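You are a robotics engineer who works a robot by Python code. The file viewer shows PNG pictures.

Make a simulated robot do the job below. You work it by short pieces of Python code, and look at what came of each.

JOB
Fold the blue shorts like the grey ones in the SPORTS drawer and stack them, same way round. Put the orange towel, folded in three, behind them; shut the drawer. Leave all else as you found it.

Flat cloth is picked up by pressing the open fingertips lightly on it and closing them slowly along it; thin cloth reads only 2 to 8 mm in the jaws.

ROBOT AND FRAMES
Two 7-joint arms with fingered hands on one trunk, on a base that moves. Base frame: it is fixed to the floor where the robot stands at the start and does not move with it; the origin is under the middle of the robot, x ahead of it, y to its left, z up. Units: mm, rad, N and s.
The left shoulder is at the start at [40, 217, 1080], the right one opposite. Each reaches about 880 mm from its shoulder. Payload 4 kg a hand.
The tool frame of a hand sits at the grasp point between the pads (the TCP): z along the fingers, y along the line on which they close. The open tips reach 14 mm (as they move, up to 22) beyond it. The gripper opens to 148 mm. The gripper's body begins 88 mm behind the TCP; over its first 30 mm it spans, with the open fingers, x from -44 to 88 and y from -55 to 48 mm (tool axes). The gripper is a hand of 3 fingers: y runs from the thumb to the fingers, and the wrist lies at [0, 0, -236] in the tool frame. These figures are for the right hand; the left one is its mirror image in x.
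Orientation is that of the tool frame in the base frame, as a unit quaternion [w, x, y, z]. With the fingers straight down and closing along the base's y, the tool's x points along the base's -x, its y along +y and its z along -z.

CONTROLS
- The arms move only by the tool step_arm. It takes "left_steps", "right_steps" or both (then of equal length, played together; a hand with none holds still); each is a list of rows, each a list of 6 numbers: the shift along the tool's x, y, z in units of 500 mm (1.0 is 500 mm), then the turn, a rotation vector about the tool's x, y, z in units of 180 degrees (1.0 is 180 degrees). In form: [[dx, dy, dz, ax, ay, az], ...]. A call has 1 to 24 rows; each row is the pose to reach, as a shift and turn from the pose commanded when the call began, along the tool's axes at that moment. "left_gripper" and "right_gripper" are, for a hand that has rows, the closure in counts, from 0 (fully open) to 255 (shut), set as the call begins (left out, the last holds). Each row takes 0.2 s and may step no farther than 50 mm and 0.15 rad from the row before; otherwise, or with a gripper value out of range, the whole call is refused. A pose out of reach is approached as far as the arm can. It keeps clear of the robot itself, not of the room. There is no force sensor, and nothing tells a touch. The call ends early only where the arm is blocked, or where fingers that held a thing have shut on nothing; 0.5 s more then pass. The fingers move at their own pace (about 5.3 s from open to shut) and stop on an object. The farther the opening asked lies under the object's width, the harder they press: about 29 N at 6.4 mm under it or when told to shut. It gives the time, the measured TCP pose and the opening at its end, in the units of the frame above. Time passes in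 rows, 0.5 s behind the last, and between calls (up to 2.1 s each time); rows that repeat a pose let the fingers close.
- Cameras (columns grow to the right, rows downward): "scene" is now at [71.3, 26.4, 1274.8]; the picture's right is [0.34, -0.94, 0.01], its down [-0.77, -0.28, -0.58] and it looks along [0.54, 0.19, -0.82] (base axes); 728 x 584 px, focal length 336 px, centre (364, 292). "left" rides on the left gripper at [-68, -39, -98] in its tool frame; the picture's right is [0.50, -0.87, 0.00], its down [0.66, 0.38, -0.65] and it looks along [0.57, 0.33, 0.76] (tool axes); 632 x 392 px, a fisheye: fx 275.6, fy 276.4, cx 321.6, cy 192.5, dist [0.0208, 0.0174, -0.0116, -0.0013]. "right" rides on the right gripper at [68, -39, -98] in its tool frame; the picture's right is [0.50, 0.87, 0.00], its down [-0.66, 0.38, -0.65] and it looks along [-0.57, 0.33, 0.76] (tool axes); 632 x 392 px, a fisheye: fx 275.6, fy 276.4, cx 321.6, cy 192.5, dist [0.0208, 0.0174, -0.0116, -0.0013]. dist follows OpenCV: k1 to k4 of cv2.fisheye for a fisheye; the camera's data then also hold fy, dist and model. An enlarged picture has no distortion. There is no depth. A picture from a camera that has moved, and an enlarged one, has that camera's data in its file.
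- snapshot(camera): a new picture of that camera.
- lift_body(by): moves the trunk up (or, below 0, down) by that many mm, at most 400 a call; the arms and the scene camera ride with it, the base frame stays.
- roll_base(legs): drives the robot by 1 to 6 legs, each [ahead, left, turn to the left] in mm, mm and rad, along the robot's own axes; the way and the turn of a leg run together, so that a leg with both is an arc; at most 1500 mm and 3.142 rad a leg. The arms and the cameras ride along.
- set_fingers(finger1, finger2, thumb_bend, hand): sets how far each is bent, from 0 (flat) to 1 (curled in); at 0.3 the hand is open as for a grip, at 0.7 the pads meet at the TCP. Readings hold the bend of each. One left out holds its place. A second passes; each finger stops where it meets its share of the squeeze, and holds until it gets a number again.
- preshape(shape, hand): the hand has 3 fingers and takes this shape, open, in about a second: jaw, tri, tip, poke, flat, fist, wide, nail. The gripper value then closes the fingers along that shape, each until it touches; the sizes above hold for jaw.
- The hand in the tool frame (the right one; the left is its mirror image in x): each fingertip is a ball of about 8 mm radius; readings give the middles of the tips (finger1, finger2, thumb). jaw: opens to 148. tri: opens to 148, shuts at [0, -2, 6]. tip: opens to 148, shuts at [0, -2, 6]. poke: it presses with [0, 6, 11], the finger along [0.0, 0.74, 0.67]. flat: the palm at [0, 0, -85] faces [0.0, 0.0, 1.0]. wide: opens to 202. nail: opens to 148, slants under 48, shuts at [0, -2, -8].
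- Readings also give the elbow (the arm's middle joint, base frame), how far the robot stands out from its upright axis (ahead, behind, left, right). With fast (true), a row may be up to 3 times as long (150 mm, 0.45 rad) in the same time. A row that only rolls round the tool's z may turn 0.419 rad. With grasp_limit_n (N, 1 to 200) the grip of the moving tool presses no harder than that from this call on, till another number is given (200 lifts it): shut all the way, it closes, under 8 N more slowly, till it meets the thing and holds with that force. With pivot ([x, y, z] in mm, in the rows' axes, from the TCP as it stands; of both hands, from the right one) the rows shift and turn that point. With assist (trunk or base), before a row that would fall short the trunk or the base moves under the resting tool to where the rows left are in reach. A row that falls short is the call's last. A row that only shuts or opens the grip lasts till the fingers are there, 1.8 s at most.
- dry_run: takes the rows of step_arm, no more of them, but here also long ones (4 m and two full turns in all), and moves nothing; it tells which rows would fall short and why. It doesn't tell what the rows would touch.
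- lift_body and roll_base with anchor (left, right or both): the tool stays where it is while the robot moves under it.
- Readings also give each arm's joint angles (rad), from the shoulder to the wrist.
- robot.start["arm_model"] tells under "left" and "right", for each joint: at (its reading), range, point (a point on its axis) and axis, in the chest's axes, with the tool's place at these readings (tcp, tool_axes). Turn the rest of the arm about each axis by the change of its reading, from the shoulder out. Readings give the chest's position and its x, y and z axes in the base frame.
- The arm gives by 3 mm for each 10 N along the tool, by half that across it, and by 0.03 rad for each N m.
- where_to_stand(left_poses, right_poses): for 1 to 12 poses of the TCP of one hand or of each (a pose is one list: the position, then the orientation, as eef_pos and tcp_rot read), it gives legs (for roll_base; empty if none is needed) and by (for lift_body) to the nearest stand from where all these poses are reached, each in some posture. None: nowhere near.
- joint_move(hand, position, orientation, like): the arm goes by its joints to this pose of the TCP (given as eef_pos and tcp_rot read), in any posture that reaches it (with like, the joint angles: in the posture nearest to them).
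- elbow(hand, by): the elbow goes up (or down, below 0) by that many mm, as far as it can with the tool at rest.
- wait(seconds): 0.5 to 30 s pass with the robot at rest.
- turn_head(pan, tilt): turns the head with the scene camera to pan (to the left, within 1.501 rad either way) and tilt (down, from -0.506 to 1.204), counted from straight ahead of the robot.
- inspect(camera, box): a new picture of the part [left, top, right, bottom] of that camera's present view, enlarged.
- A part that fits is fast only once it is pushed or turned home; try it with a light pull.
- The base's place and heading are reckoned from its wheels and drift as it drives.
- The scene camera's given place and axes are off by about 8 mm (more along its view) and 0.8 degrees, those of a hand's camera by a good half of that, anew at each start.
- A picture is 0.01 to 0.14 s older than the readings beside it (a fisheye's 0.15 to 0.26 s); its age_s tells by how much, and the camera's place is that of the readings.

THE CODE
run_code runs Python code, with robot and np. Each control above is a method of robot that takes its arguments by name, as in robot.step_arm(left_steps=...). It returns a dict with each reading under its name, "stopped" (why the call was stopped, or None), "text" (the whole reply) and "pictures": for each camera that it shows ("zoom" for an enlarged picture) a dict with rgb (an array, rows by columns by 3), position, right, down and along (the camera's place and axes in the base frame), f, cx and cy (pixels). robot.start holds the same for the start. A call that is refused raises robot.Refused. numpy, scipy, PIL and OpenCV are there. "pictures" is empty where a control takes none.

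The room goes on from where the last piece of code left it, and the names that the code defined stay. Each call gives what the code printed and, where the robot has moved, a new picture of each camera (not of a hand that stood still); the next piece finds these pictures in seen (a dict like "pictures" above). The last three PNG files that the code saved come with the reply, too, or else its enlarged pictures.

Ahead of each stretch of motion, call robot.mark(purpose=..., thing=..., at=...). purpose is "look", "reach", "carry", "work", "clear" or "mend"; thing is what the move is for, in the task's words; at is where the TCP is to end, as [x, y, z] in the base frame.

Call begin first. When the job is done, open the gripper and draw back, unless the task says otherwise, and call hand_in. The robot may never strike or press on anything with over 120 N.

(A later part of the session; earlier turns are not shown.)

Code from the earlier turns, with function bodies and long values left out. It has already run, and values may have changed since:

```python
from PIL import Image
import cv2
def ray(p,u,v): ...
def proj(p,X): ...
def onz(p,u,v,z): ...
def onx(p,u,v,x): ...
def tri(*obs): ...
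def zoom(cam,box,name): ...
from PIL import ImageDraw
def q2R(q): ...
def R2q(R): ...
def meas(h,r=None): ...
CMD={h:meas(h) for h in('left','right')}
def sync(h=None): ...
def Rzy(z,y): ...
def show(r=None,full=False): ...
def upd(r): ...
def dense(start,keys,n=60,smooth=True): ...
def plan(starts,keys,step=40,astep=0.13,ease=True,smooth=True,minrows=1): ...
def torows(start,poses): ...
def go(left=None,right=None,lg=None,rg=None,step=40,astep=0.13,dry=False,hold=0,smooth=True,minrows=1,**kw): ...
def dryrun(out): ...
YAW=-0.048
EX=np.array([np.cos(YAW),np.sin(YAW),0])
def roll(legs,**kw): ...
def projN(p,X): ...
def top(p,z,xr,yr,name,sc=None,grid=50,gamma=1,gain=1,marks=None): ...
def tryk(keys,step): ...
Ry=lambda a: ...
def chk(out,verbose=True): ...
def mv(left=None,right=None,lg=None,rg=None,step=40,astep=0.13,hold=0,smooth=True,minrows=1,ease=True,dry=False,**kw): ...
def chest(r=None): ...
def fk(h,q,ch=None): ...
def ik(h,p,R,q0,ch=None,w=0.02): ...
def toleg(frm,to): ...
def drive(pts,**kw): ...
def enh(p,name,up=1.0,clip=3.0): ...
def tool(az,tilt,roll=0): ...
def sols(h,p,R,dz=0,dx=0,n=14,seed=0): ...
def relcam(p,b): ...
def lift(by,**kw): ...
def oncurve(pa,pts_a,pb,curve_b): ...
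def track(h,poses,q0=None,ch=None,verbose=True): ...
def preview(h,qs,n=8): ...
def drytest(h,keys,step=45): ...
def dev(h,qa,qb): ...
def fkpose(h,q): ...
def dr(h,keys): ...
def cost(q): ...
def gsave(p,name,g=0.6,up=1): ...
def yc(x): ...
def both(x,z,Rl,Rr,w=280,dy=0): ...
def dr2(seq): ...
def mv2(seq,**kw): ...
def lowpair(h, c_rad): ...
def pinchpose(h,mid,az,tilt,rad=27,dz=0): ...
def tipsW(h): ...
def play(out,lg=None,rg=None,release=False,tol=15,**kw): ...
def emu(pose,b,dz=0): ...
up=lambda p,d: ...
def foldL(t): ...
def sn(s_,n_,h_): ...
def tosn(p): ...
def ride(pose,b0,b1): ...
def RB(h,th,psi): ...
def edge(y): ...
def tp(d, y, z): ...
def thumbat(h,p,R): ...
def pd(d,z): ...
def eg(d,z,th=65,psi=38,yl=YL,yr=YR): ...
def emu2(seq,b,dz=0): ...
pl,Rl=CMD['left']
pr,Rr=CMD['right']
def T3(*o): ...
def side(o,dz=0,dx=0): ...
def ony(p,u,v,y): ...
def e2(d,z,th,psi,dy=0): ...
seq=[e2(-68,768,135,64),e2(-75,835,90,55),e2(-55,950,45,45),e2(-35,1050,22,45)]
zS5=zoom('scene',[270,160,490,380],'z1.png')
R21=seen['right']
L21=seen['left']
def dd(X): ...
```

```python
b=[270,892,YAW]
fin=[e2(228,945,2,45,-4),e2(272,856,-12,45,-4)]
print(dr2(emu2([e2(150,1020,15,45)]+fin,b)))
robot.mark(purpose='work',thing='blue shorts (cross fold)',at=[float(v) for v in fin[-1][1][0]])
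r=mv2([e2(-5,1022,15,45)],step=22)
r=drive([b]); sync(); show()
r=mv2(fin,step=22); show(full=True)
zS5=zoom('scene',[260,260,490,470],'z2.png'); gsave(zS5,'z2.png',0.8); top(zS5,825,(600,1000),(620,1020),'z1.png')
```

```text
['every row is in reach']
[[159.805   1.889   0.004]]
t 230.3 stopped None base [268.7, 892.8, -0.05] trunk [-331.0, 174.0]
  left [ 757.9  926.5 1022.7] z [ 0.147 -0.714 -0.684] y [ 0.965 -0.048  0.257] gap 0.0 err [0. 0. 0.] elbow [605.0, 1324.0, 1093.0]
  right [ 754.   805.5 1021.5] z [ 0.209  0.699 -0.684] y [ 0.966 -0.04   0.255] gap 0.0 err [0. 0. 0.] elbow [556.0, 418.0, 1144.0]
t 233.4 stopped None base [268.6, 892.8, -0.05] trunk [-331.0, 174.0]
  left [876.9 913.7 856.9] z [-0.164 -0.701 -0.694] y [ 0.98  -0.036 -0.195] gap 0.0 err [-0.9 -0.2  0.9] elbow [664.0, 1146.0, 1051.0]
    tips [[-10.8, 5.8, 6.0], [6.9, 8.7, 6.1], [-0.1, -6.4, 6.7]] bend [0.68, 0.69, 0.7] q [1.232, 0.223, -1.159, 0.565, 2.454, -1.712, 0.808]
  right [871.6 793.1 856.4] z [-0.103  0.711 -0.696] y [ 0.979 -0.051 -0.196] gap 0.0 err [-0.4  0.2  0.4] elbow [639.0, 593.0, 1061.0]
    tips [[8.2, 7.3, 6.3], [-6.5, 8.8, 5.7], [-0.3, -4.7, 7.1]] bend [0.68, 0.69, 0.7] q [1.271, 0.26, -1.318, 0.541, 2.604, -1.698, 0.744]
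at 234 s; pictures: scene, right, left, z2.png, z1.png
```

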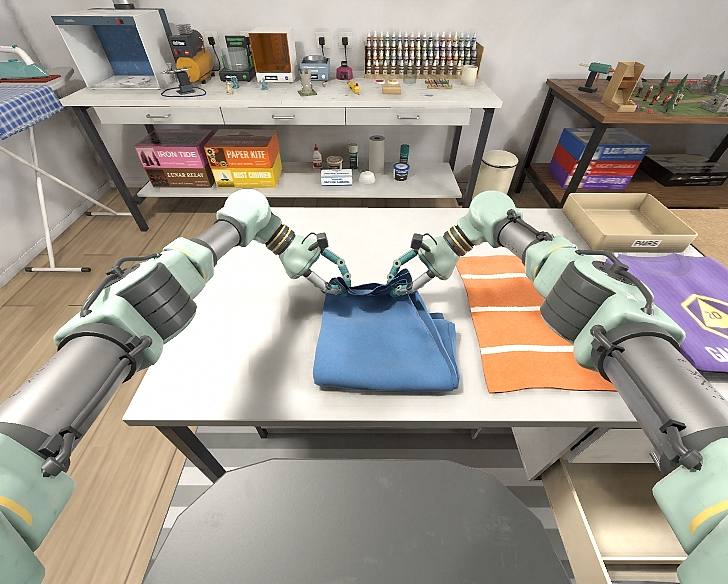

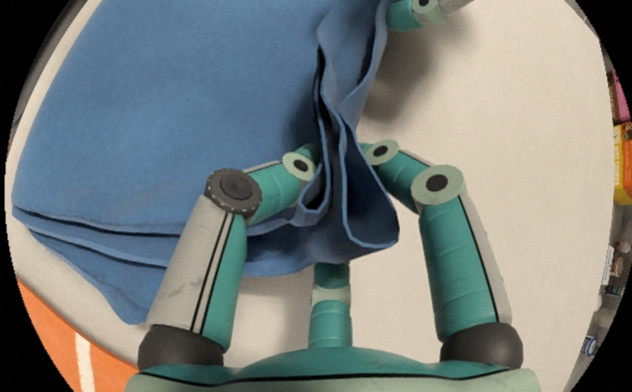

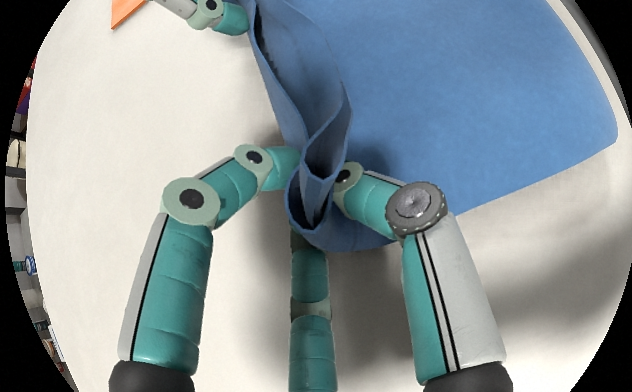

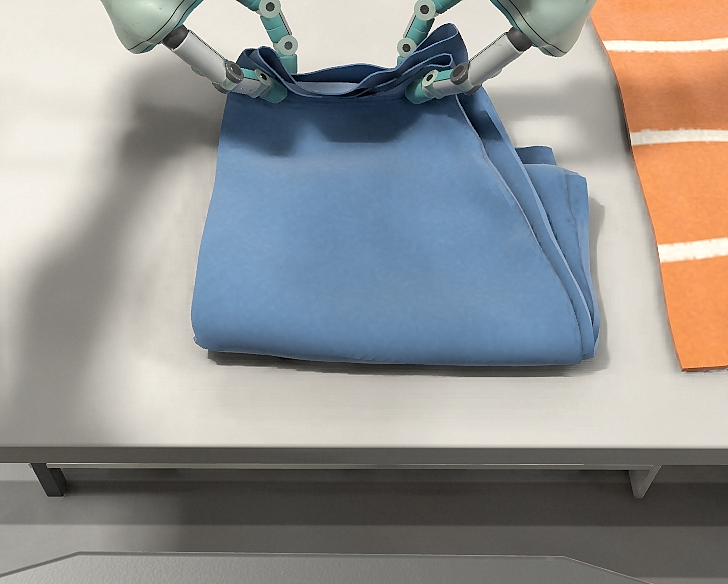

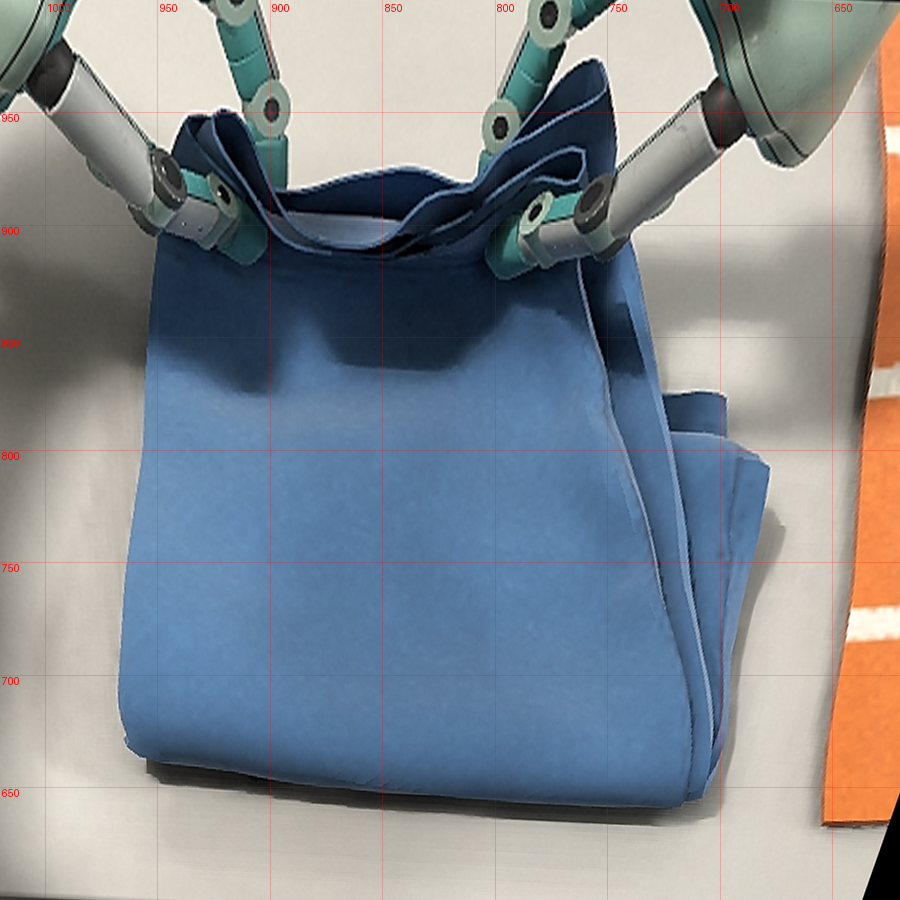

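```python
robot.mark(purpose='work',thing='blue shorts (cross fold)',at=[float(v) for v in e2(278,840,-15,48,-4)[1][0]])
r=mv2([e2(278,840,-15,48,-4)],step=10)
robot.mark(purpose='clear',thing='blue shorts',at=[800,720,940])
r=mv2([(CMD['left'],CMD['right'])],lg=172,rg=172,release=True)
(pl,Rl),(pr,Rr)=CMD['left'],CMD['right']
seq=[((pl+[2,28,32],Rl),(pr+[2,-28,32],Rr)),((pl+[-20,60,85],RB('left',5,42)),(pr+[-20,-60,85],RB('right',5,42))),((np.array([760,960,935.]),RB('left',35,25)),(np.array([750,730,935.]),RB('right',35,25)))]
r=mv2(seq,step=[16,30,35],release=True); show(full=True)
zS5=zoom('scene',[260,240,490,450],'z2.png'); gsave(zS5,'z2.png',0.8); top(zS5,822,(600,1000),(620,1020),'z1.png')
```

```text
!! None ['left hand out of reach, approached as far as the arm can: row 3 (row 3: the arm is stretched; short by 6.0 mm and 0.0 rad)', 'right hand out of reach, approached as far as the arm can: row 3 (row 3: the arm is stretched; short by 8.0 mm and 0.0 rad)']
t 237.1 stopped None base [268.6, 892.9, -0.05] trunk [-331.0, 174.0]
  left [877.6 912.9 841.7] z [-0.188 -0.734 -0.652] y [ 0.969 -0.03  -0.246] gap 0.0 err [-6.2 -0.8  1.7] elbow [669.0, 1095.0, 1059.0]
  right [871.4 813.9 859.4] z [-0.136  0.76  -0.636] y [ 0.98   0.008 -0.199] gap 0.0 err [-6.6 21.2 19.4] elbow [646.0, 633.0, 1060.0]
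Traceback (most recent call last):
  File "code110", line 3, in <module>
    r=mv2([e2(278,840,-15,48,-4)],step=10)
  File "code70", line 2, in mv2
    def mv2(seq,**kw): return mv(left=[a for a,b in seq],right=[b for a,b in seq],**kw)
                              ~~^^^^^^^^^^^^^^^^^^^^^^^^^^^^^^^^^^^^^^^^^^^^^^^^^^^^^^^
  File "code26", line 15, in mv
    return play(out,lg,rg,**kw)
  File "code80", line 23, in play
    raise RuntimeError('move fell short')
RuntimeError: move fell short
at 237 s; pictures: scene, right, left
```

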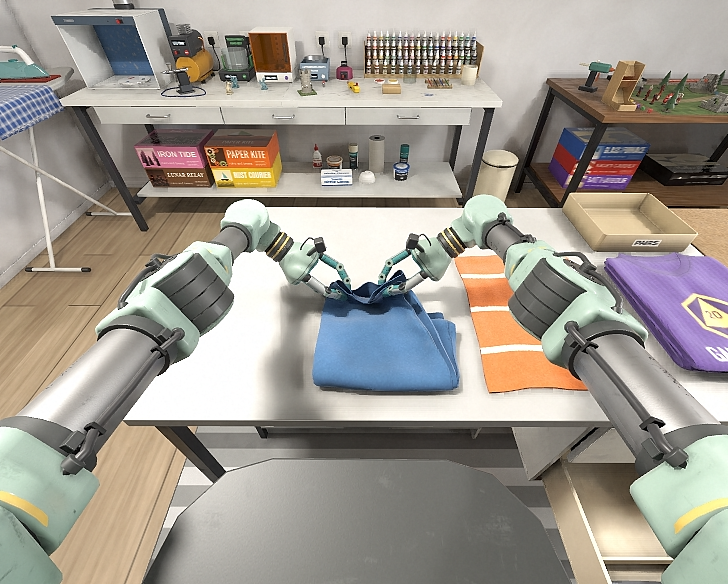

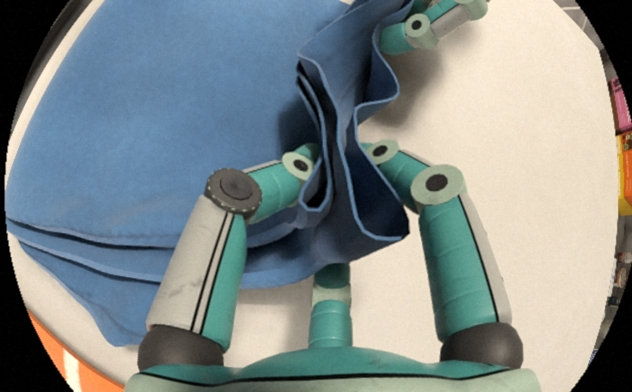

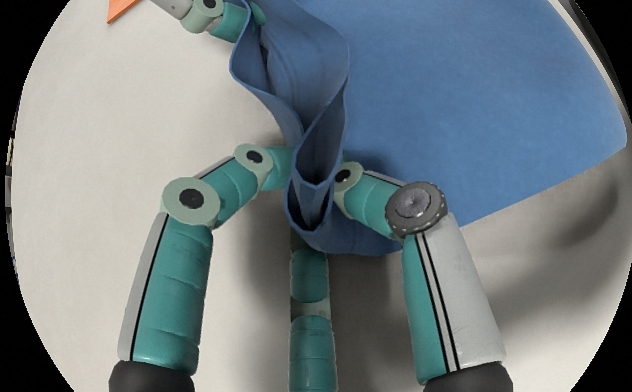

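```python
r=upd(robot.wait(seconds=0.5)); sync(); show(full=True)
robot.mark(purpose='mend',thing='blue shorts (cross fold)',at=[float(v) for v in e2(277,842,0,42,-4)[1][0]])
r=mv2([eg(277,842,0,42,yl=928,yr=804)],step=10,astep=0.07); show(full=True)
```

```text
t 239.9 stopped None base [268.6, 892.8, -0.05] trunk [-331.0, 174.0]
  left [877.4 913.  841.6] z [-0.19  -0.735 -0.651] y [ 0.969 -0.032 -0.247] gap 0.0 err [0. 0. 0.] elbow [669.0, 1095.0, 1059.0]
    tips [[-10.8, 5.8, 6.0], [6.9, 8.7, 6.1], [-0.1, -6.4, 6.7]] bend [0.68, 0.69, 0.7] q [1.253, 0.082, -1.065, 0.188, 2.485, -1.847, 0.677]
  right [871.9 813.  857.8] z [-0.131  0.759 -0.637] y [ 0.979 -0.    -0.201] gap 0.0 err [0. 0. 0.] elbow [646.0, 632.0, 1059.0]
    tips [[8.2, 7.3, 6.3], [-6.6, 10.6, 5.5], [-0.1, -5.9, 7.6]] bend [0.68, 0.69, 0.7] q [1.264, 0.152, -1.208, 0.326, 2.632, -1.82, 0.663]
!! None []
t 241.6 stopped None base [268.6, 892.9, -0.05] trunk [-331.0, 174.0]
  left [886.8 905.1 840.5] z [-0.049 -0.676 -0.735] y [ 0.998 -0.063 -0.009] gap 0.0 err [ 4.  -9.6 -1.5] elbow [656.0, 1165.0, 1035.0]
  right [880.3 780.8 829.1] z [ 0.02   0.668 -0.744] y [ 0.995 -0.088 -0.052] gap 0.0 err [  3.4  -9.9 -12.9] elbow [621.0, 565.0, 1033.0]
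Traceback (most recent call last):
  File "code111", line 4, in <module>
    r=mv2([eg(277,842,0,42,yl=928,yr=804)],step=10,astep=0.07); show(full=True)
  File "code70", line 2, in mv2
    def mv2(seq,**kw): return mv(left=[a for a,b in seq],right=[b for a,b in seq],**kw)
                              ~~^^^^^^^^^^^^^^^^^^^^^^^^^^^^^^^^^^^^^^^^^^^^^^^^^^^^^^^
  File "code26", line 15, in mv
    return play(out,lg,rg,**kw)
  File "code80", line 23, in play
    raise RuntimeError('move fell short')
RuntimeError: move fell short
at 242 s; pictures: scene, right, left
```

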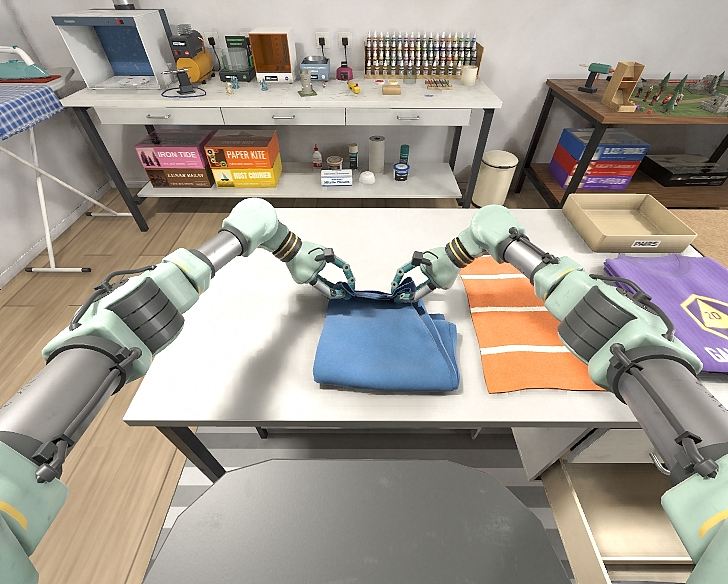

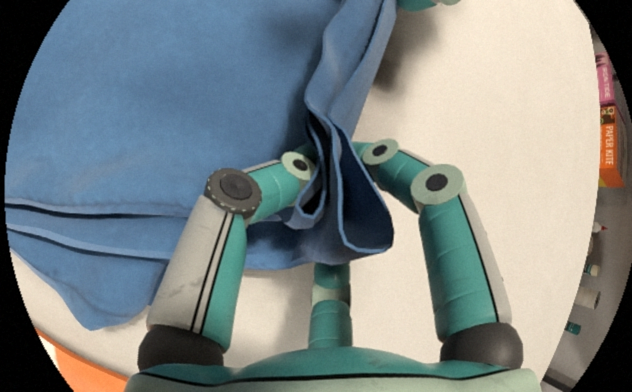

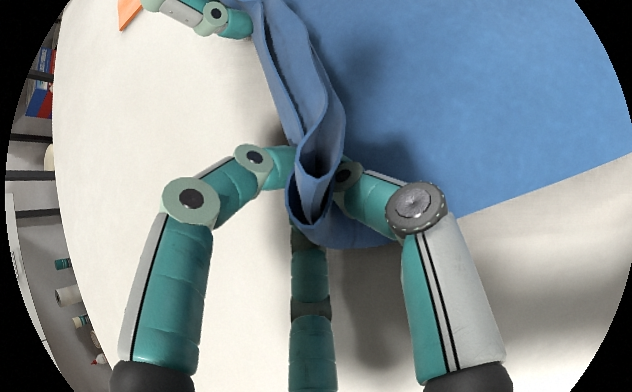

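```python
def aimcheck():
    r=robot.dry_run(left_steps=[[0]*6],right_steps=[[0]*6])
    for h in('left','right'):
        k=[k for k in r if k.startswith(h+' fingertips at')][0]
        print(h,'aim-measured',(np.array(r[k])-tipsW(h)).mean(0).round(1))
aimcheck(); sync()
robot.mark(purpose='clear',thing='blue shorts',at=[750,730,935])
r=mv2([(CMD['left'],CMD['right'])],lg=172,rg=172,release=True)
(pl,Rl),(pr,Rr)=CMD['left'],CMD['right']
seq=[((pl+[4,26,34],Rl),(pr+[4,-26,38],Rr)),((pl+[-15,55,90],RB('left',10,40)),(pr+[-15,-55,100],RB('right',10,40))),((np.array([760,960,935.]),RB('left',35,25)),(np.array([750,730,935.]),RB('right',35,25)))]
r=mv2(seq,step=[16,30,35],release=True); show(full=True)
zS5=zoom('scene',[260,240,490,450],'z2.png'); gsave(zS5,'z2.png',0.8); top(zS5,822,(600,1000),(620,1020),'z1.png')
```

```text
left aim-measured [ 1.2 10.3  0.6]
right aim-measured [ -0.3 -10.9  -3. ]
t 246.9 stopped None base [268.6, 892.8, -0.05] trunk [-331.0, 174.0]
  left [760.9 969.5 936.4] z [ 0.501 -0.443 -0.743] y [ 0.818 -0.039  0.574] gap 49.5 err [0.9 9.5 1.4] elbow [584.0, 1338.0, 1062.0]
    tips [[-28.0, 16.3, 6.0], [28.1, 16.0, 5.3], [-0.2, -31.4, 5.3]] bend [0.57, 0.57, 0.57] q [1.168, 0.803, -1.264, 2.206, 1.297, -1.384, 1.655]
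  right [750.7 721.7 934.4] z [ 0.536  0.381 -0.753] y [ 0.821 -0.027  0.57 ] gap 47.8 err [ 0.7 -8.3 -0.6] elbow [506.0, 391.0, 1065.0]
    tips [[28.1, 16.2, 6.0], [-27.5, 16.2, 6.1], [-0.2, -32.1, 6.1]] bend [0.57, 0.57, 0.57] q [1.119, 0.922, -1.196, 2.196, 1.36, -1.328, 1.494]
at 247 s; pictures: scene, right, left, z2.png, z1.png
```

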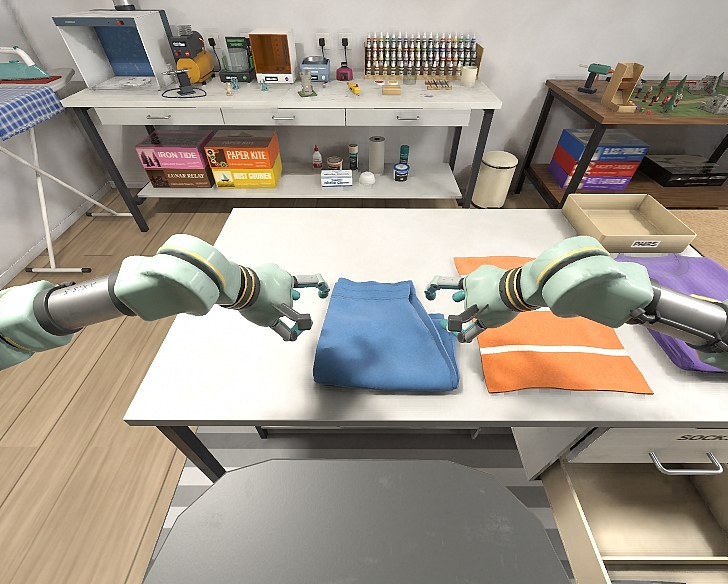

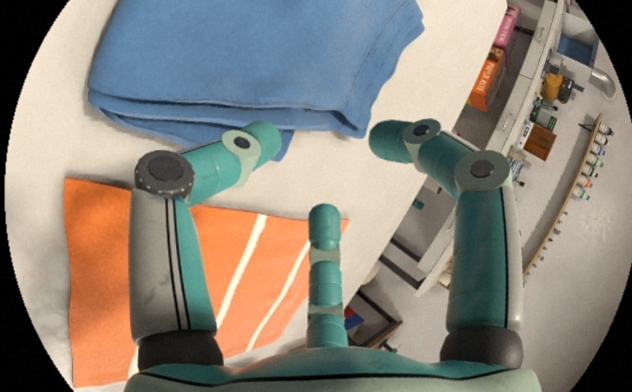

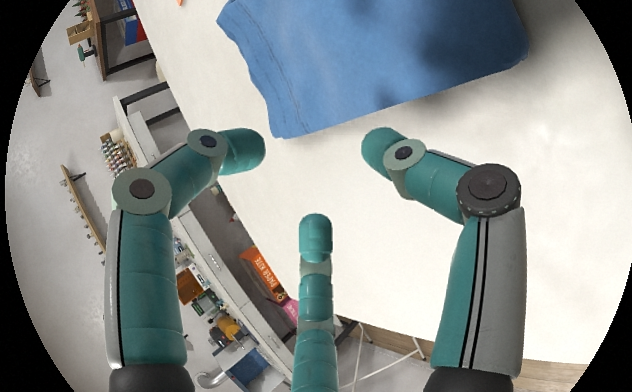

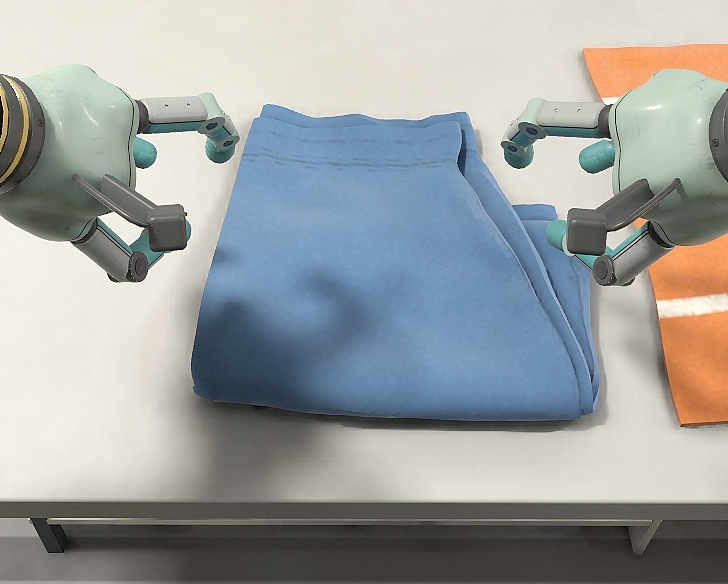

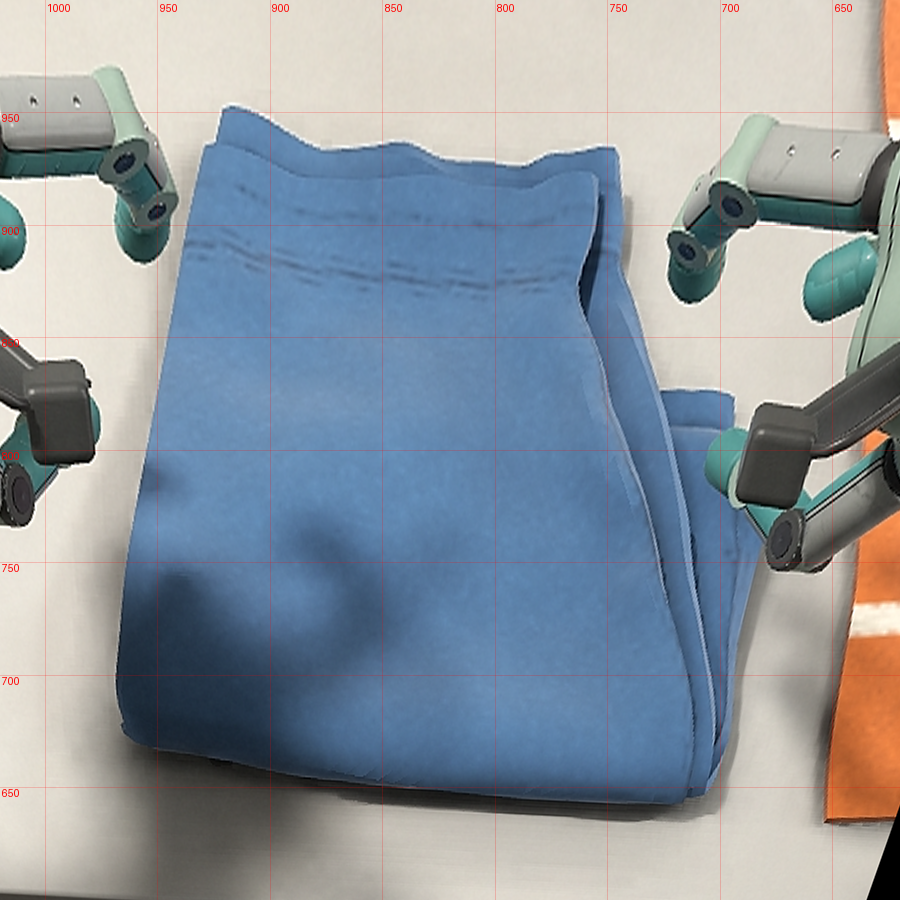

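```python
sync(); aimcheck()
RLp,RRp=RB('left',38,25),RB('right',38,25)
pA=(np.array([733,908,0.]),np.array([712,752,0.])); pB=(tp(20,912,0),tp(20,755,0))
def pp(P_,z): return thumbat('left',P_[0]+[0,0,z],RLp),thumbat('right',P_[1]+[0,0,z],RRp)
seq=[pp(pA,870),pp(pA,814),pp(pB,812),pp(pB,870)]
print(dr2(seq)); print(dr2(emu2(seq,[200,845,YAW])))
```

```text
left aim-measured [ 1.1 -0.3 -0.1]
right aim-measured [-0.7 -0.1 -0.3]
['left hand would fall short: row 4 (row 4: joint 4 at its end (1 is at the shoulder); short by 47.0 mm and 0.0 rad; the last pose is in reach with the trunk moved by 50.0 ', 'right hand would fall short: row 3, 4 (row 3: joint 4 at its end (1 is at the shoulder); short by 9.0 mm and 0.0 rad; the last pose is in reach with the trunk moved by 10']
['every row is in reach']
at 247 s; pictures: scene
```

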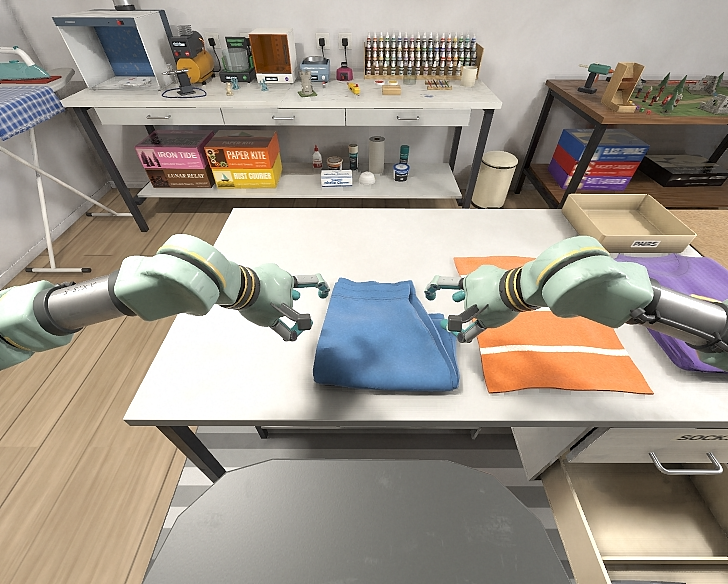

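```python
b=[60,862,YAW]
def eg2(d,z,th,psi): return eg(d,z,th,psi,yl=912,yr=745)
print(dr2(emu2(seq+[eg2(-95,850,60,20),eg2(-95,800,80,20),eg2(-22,800,80,20),eg2(-30,950,45,18),eg2(-20,1120,25,18)],b)))
robot.mark(purpose='reach',thing='blue shorts (cross fold)',at=[float(v) for v in seq[1][1][0]])
r=drive([b]); sync()
r=mv2([pp(pA,875),pp(pA,816)],step=[40,15]); show(); print(tipsW('left'),tipsW('right'))
```

```text
['every row is in reach']
[[-206.841  -40.98     0.002]]
t 252.4 stopped None base [59.2, 863.5, -0.046] trunk [-332.0, 174.0]
  left [754.  909.2 841.4] z [ 0.539 -0.449 -0.713] y [ 0.785 -0.039  0.618] gap 48.8 err [-0.9 -0.2  2.3] elbow [426.0, 1188.0, 1014.0]
  right [732.8 748.3 841.3] z [ 0.579  0.393 -0.715] y [ 0.787 -0.038  0.616] gap 47.8 err [-0.9 -0.3  1.1] elbow [385.0, 494.0, 1007.0]
[[761.491 880.882 856.489]
 [777.994 931.281 838.176]
 [732.838 907.82  818.847]] [[742.962 775.865 856.299]
 [754.997 724.825 837.82 ]
 [711.561 752.351 818.355]]
at 252 s; pictures: scene, right, left
```

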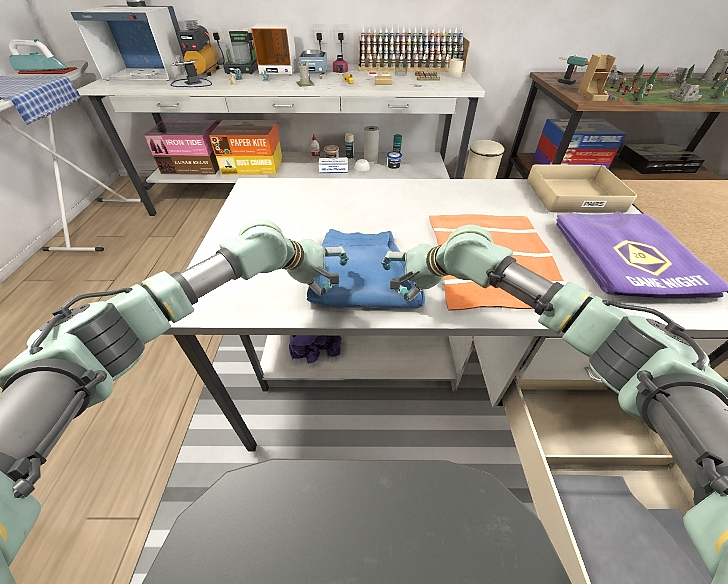

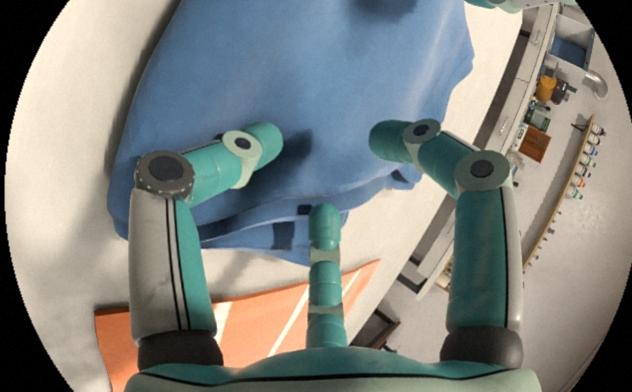

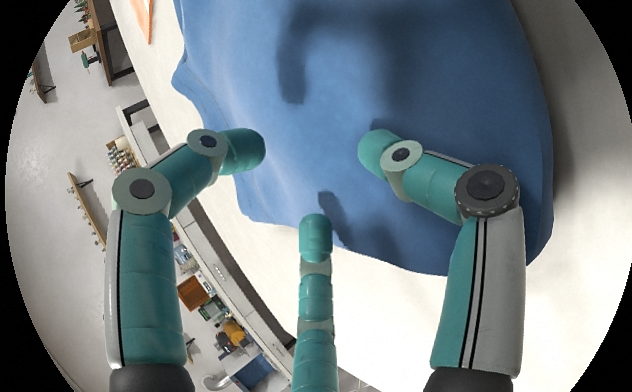

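```python
seq=[pp((pA[0]-EX*3,pA[1]-EX*3),809),pp(pB,809)]
robot.mark(purpose='work',thing='blue shorts (slide fold over the edge)',at=[float(v) for v in seq[-1][1][0]])
r=mv2(seq,step=[4,13],smooth=False,ease=False); show(); print(tipsW('left'),tipsW('right'))
zS5=zoom('scene',[270,225,470,385],'z2.png'); gsave(zS5,'z2.png',0.8); top(zS5,820,(500,900),(620,1020),'z1.png')
```

```text
t 255.3 stopped None base [59.2, 863.5, -0.046] trunk [-332.0, 174.0]
  left [647.8 912.2 839.5] z [ 0.543 -0.453 -0.707] y [ 0.781 -0.036  0.623] gap 49.4 err [ 1.2 -0.2  8. ] elbow [384.0, 1251.0, 993.0]
  right [639.9 749.7 838.8] z [ 0.584  0.395 -0.71 ] y [ 0.783 -0.042  0.62 ] gap 48.0 err [ 0.8 -0.3  6.9] elbow [339.0, 443.0, 986.0]
[[655.182 883.96  854.788]
 [671.819 934.262 836.33 ]
 [626.043 910.93  815.517]] [[650.053 777.172 853.974]
 [662.053 726.181 835.339]
 [618.098 753.679 815.336]]
at 255 s; pictures: scene, right, left, z2.png, z1.png
```

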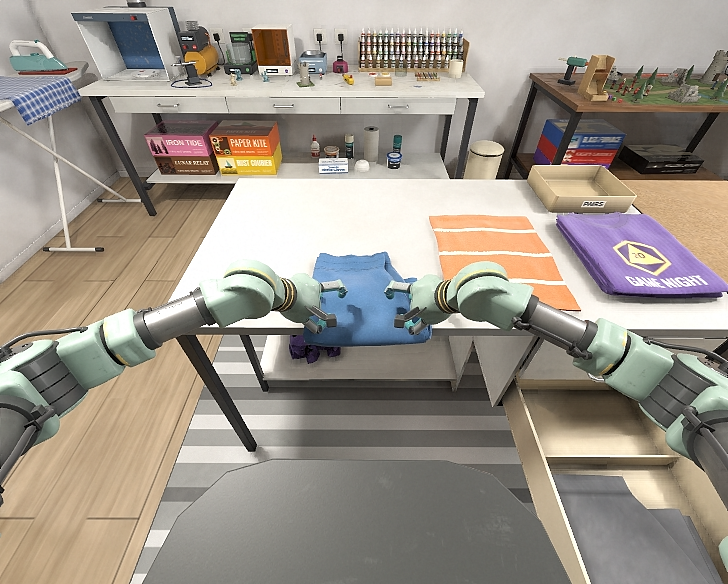

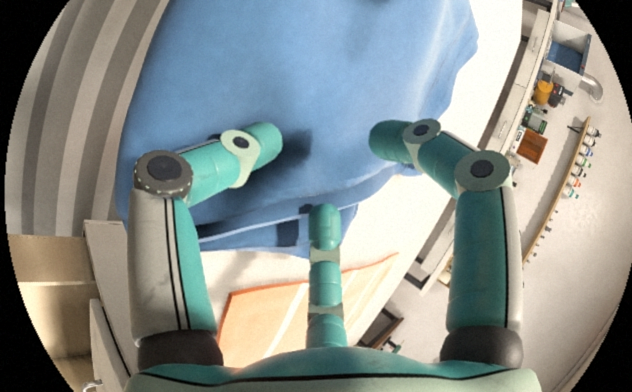

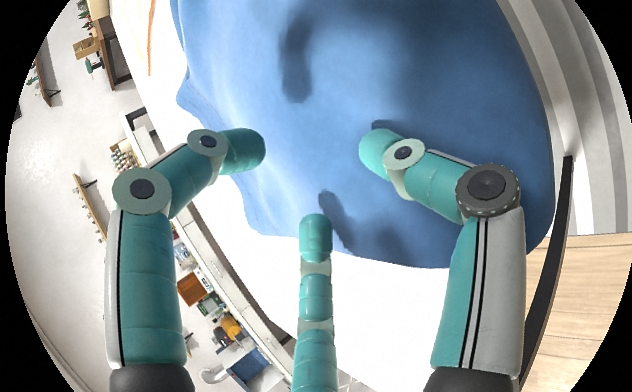

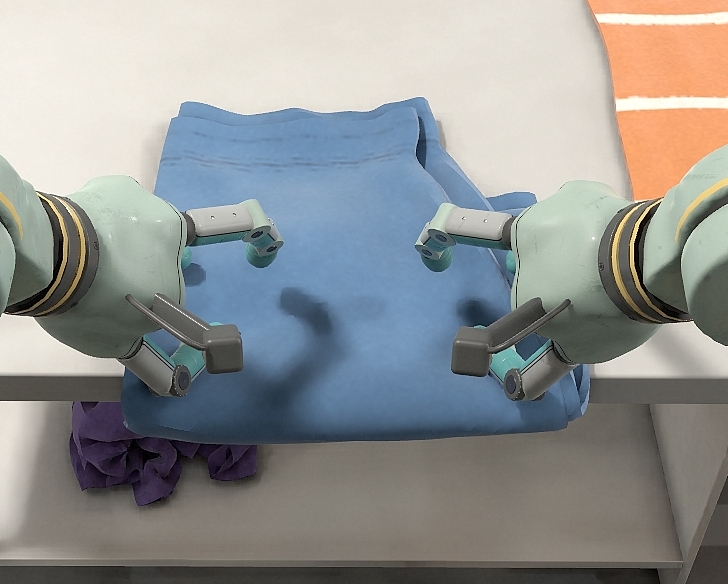

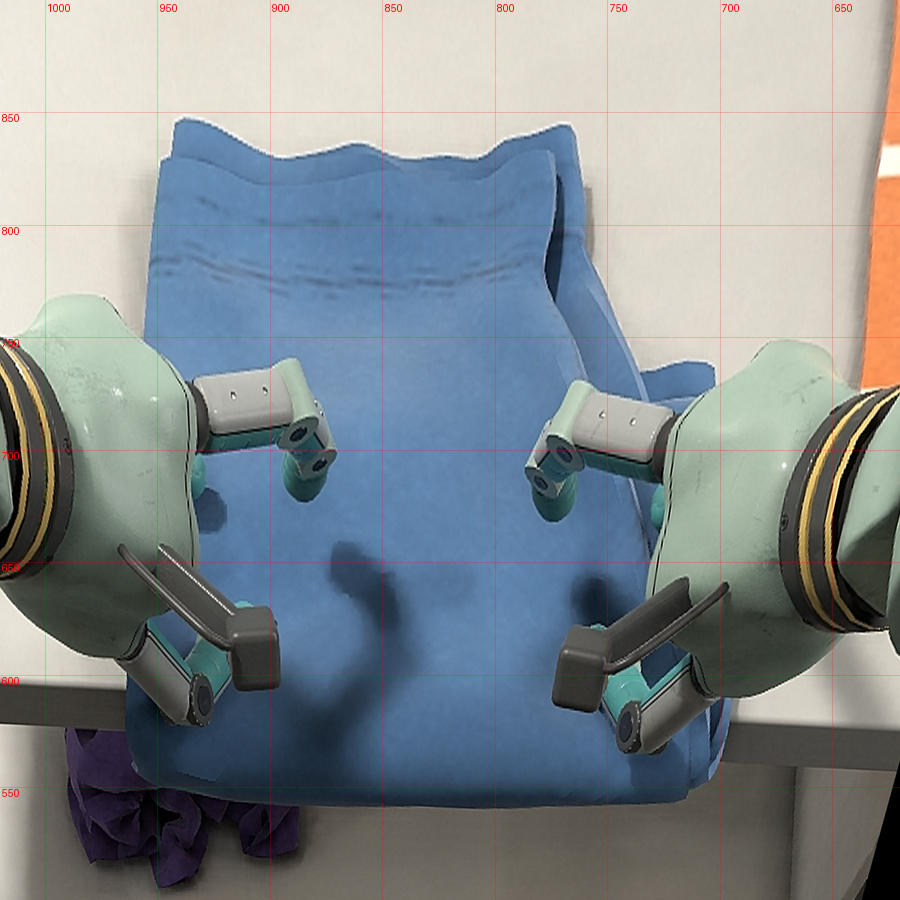

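```python
robot.mark(purpose='reach',thing='blue shorts (cross fold)',at=[float(v) for v in eg2(-22,805,80,20)[1][0]])
r=mv2([pp(pB,850),pp((pB[0]-EX*8,pB[1]-EX*8),885)],step=18)
r=mv2([eg2(-75,890,58,20),eg2(-110,815,80,20)],step=25,lg=105,rg=105); show(full=True); print(tipsW('left'),tipsW('right'))
```

```text
t 260.2 stopped None base [59.2, 863.5, -0.046] trunk [-332.0, 174.0]
  left [496.6 918.  815.8] z [ 0.907 -0.388 -0.166] y [ 0.175 -0.012  0.984] gap 86.5 err [1.1 0.7 0.8] elbow [259.0, 1281.0, 896.0]
    tips [[-44.8, 25.8, 6.1], [44.5, 24.0, 6.1], [-0.6, -51.5, 6.4]] bend [0.47, 0.47, 0.46] q [0.473, 0.693, -1.468, 2.131, -0.513, -1.258, 1.972]
  right [487.4 750.4 814.8] z [ 0.94   0.296 -0.166] y [ 0.176 -0.008  0.984] gap 86.8 err [-0.1  0.1 -0.2] elbow [197.0, 418.0, 895.0]
    tips [[45.5, 25.1, 5.6], [-43.6, 25.6, 6.1], [-0.4, -51.7, 5.3]] bend [0.46, 0.47, 0.46] q [0.398, 0.733, -1.375, 2.14, -0.557, -1.173, 1.932]
[[489.471 874.029 842.738]
 [523.409 956.363 835.875]
 [493.141 915.589 764.072]] [[483.877 795.324 841.277]
 [510.318 710.375 836.394]
 [483.381 751.98  763.007]]
at 260 s; pictures: scene, right, left
```

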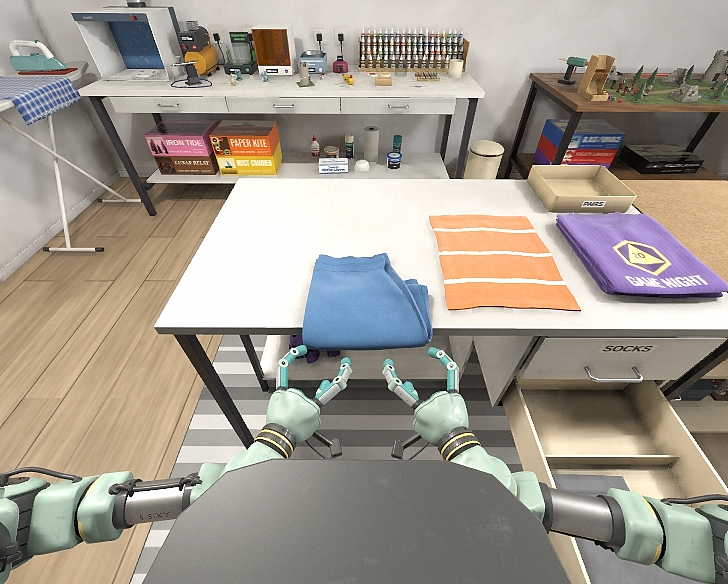

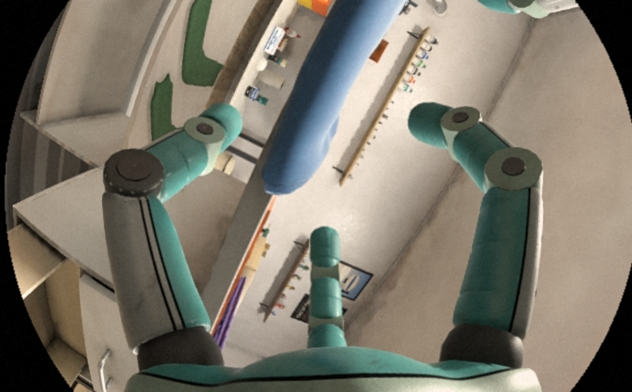

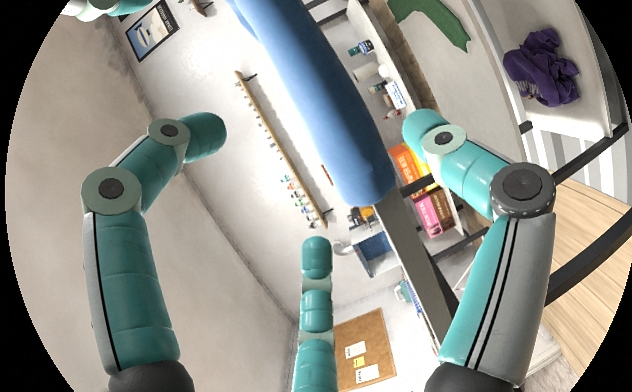

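```python
P22=seen['scene'];L22=seen['left'];R22=seen['right']
def front(p,name,x,yr,zr_):
    sc=3; ys=np.arange(yr[1],yr[0],-1/sc); zs_=np.arange(zr_[1],zr_[0],-1/sc)
    X=np.stack(np.broadcast_arrays((x+0.048*(ys-800))[None,:],ys[None,:],zs_[:,None]),-1)
    u,v=projN(p,X); I=Image.fromarray(cv2.remap(p['rgb'],u.astype(np.float32),v.astype(np.float32),cv2.INTER_CUBIC)); d=ImageDraw.Draw(I,'RGBA')
    for z in range(zr_[0],zr_[1],10):
        d.line([(0,(zr_[1]-z)*sc),(I.width,(zr_[1]-z)*sc)],fill=(255,0,0,60)); d.text((2,(zr_[1]-z)*sc),str(z),fill='red')
    for y in range(yr[0],yr[1],50): d.text(((yr[1]-y)*sc,2),str(y),fill='red'); d.line([((yr[1]-y)*sc,0),((yr[1]-y)*sc,I.height)],fill=(255,0,0,60))
    return I
a=front(L22,'',565,(650,1000),(740,880)); c=front(R22,'',565,(650,1000),(740,880))
I=Image.new('RGB',(a.width,a.height*2)); I.paste(a,(0,0)); I.paste(c,(0,a.height)); I.save('z1.png')
zS6=zoom('scene',[290,240,450,365],'z2.png'); top(zS6,808,(500,900),(620,1020),'z2.png')
print('table edge',[dd(onz(P22,u,v,800)) for u,v in [(200,327),(290,328),(480,329)]])
```

```text
table edge [(array([ 624., 1194.,  800.]), 5), (array([611., 998., 800.]), 2), (array([589., 586., 800.]), -1)]
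at 260 s; pictures: z1.png, z2.png
```

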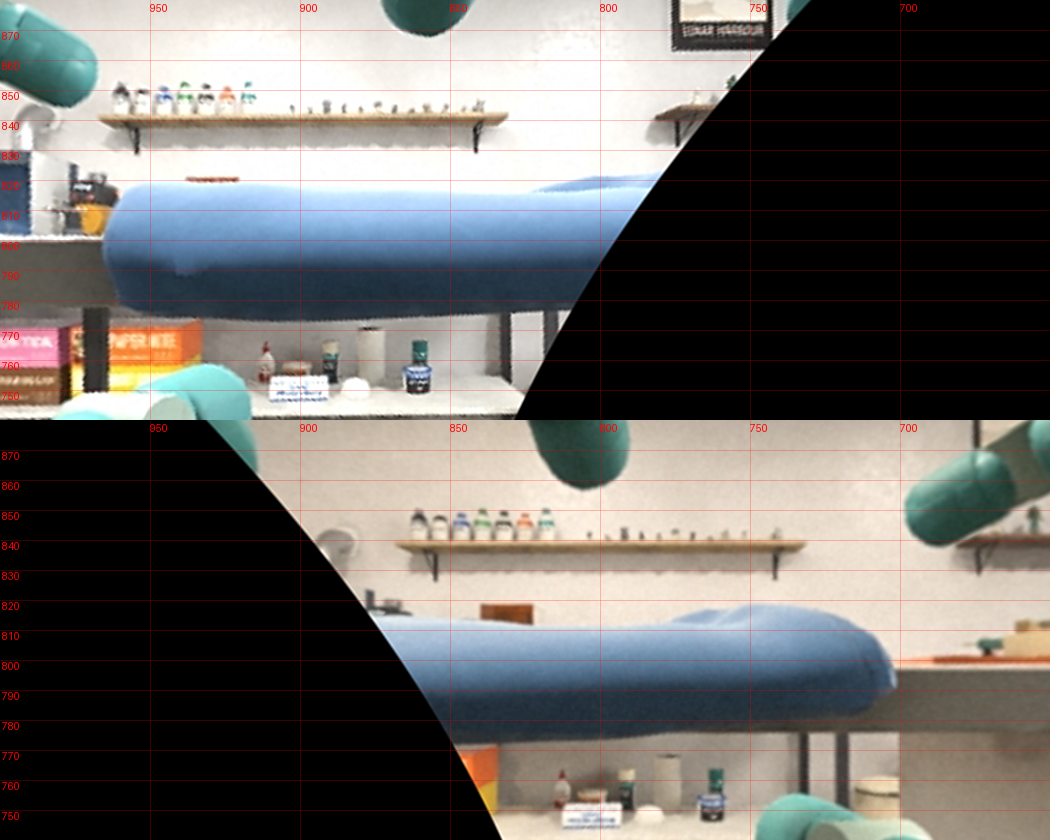

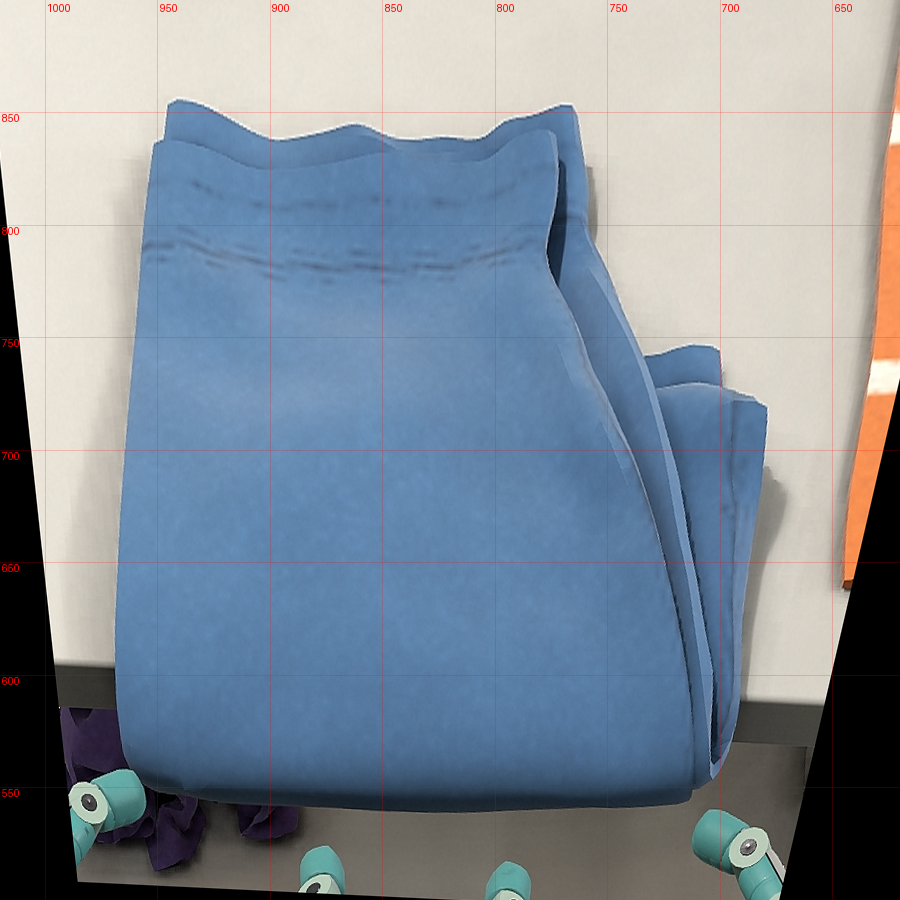

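```python
def eg2(d,z,th,psi): return eg(d,z,th,psi,yl=910,yr=746)
r=mv2([eg2(-70,810,80,20),eg2(-22,809,80,20)],step=18); show(); print(tipsW('left'),tipsW('right'))
r=mv2([eg2(-21,806,80,20)],lg=255,rg=255,minrows=15,ease=False); show(full=True)
```

```text
t 263.0 stopped None base [59.2, 863.5, -0.046] trunk [-332.0, 174.0]
  left [583.1 911.3 809.8] z [ 0.908 -0.387 -0.163] y [ 0.173 -0.01   0.985] gap 86.5 err [-0.2  0.2  0.8] elbow [305.0, 1259.9, 911.0]
  right [574.6 747.  808.7] z [ 0.94   0.298 -0.164] y [ 0.174 -0.008  0.985] gap 86.8 err [-0.8 -0.1 -0.3] elbow [246.0, 434.0, 906.0]
[[575.953 867.359 836.782]
 [609.803 949.727 829.894]
 [579.79  908.809 758.066]] [[570.937 791.905 835.191]
 [597.552 707.009 830.321]
 [570.681 748.597 756.9  ]]
t 269.5 stopped None base [59.2, 863.5, -0.046] trunk [-332.0, 174.0]
  left [583.8 910.3 807.6] z [ 0.908 -0.387 -0.161] y [ 0.171 -0.008  0.985] gap 17.3 err [-0.5 -0.7  1.6] elbow [305.0, 1259.0, 909.0]
    tips [[-8.8, 8.6, 2.2], [7.4, 8.0, 0.9], [-0.4, -13.7, 5.7]] bend [0.7, 0.71, 0.66] q [0.627, 0.625, -1.45, 1.885, -0.483, -1.075, 2.018]
  right [575.5 747.5 807.1] z [ 0.941  0.297 -0.16 ] y [ 0.169 -0.008  0.986] gap 3.2 err [-0.9  0.5  1.1] elbow [246.0, 436.0, 905.0]
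    tips [[6.3, 5.5, 7.3], [-7.4, 7.5, 5.7], [0.0, -12.7, 5.7]] bend [0.69, 0.69, 0.68] q [0.555, 0.663, -1.353, 1.895, -0.524, -0.991, 1.963]
at 270 s; pictures: scene, right, left
```

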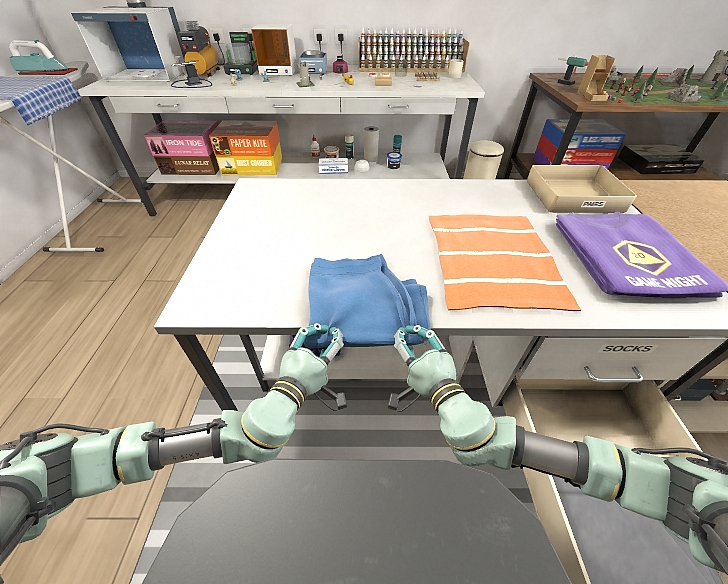

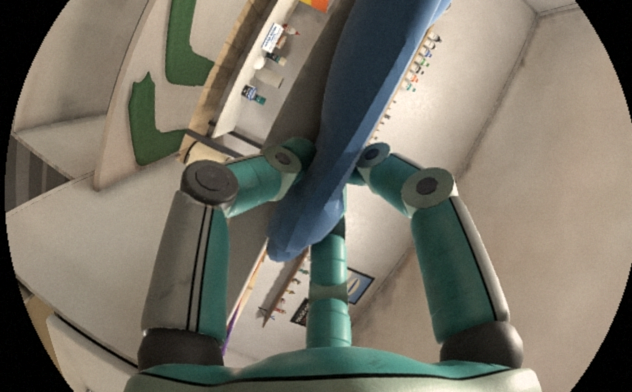

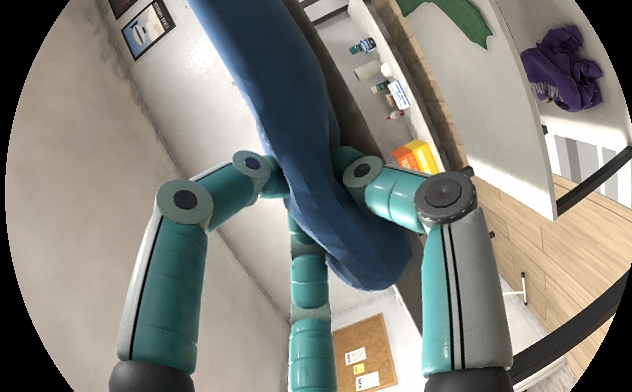

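```python
show(full=True)
```

```text
t 269.5 stopped None base [59.2, 863.5, -0.046] trunk [-332.0, 174.0]
  left [583.8 910.3 807.6] z [ 0.908 -0.387 -0.161] y [ 0.171 -0.008  0.985] gap 17.3 err [-0.5 -0.7  1.6] elbow [305.0, 1259.0, 909.0]
    tips [[-8.8, 8.6, 2.2], [7.4, 8.0, 0.9], [-0.4, -13.7, 5.7]] bend [0.7, 0.71, 0.66] q [0.627, 0.625, -1.45, 1.885, -0.483, -1.075, 2.018]
  right [575.5 747.5 807.1] z [ 0.941  0.297 -0.16 ] y [ 0.169 -0.008  0.986] gap 3.2 err [-0.9  0.5  1.1] elbow [246.0, 436.0, 905.0]
    tips [[6.3, 5.5, 7.3], [-7.4, 7.5, 5.7], [0.0, -12.7, 5.7]] bend [0.69, 0.69, 0.68] q [0.555, 0.663, -1.353, 1.895, -0.524, -0.991, 1.963]
at 270 s; pictures: none, as the robot has not moved
```

```python
S={}
for c in ['scene','left','right']:
    S[c]=robot.snapshot(camera=c)['pictures'][c]
gsave(S['scene'],'a.png',0.8,1.5); gsave(S['left'],'b.png',0.7,1.5); gsave(S['right'],'c.png',0.7,1.5)
```

```text
at 270 s; pictures: a.png, b.png, c.png
```

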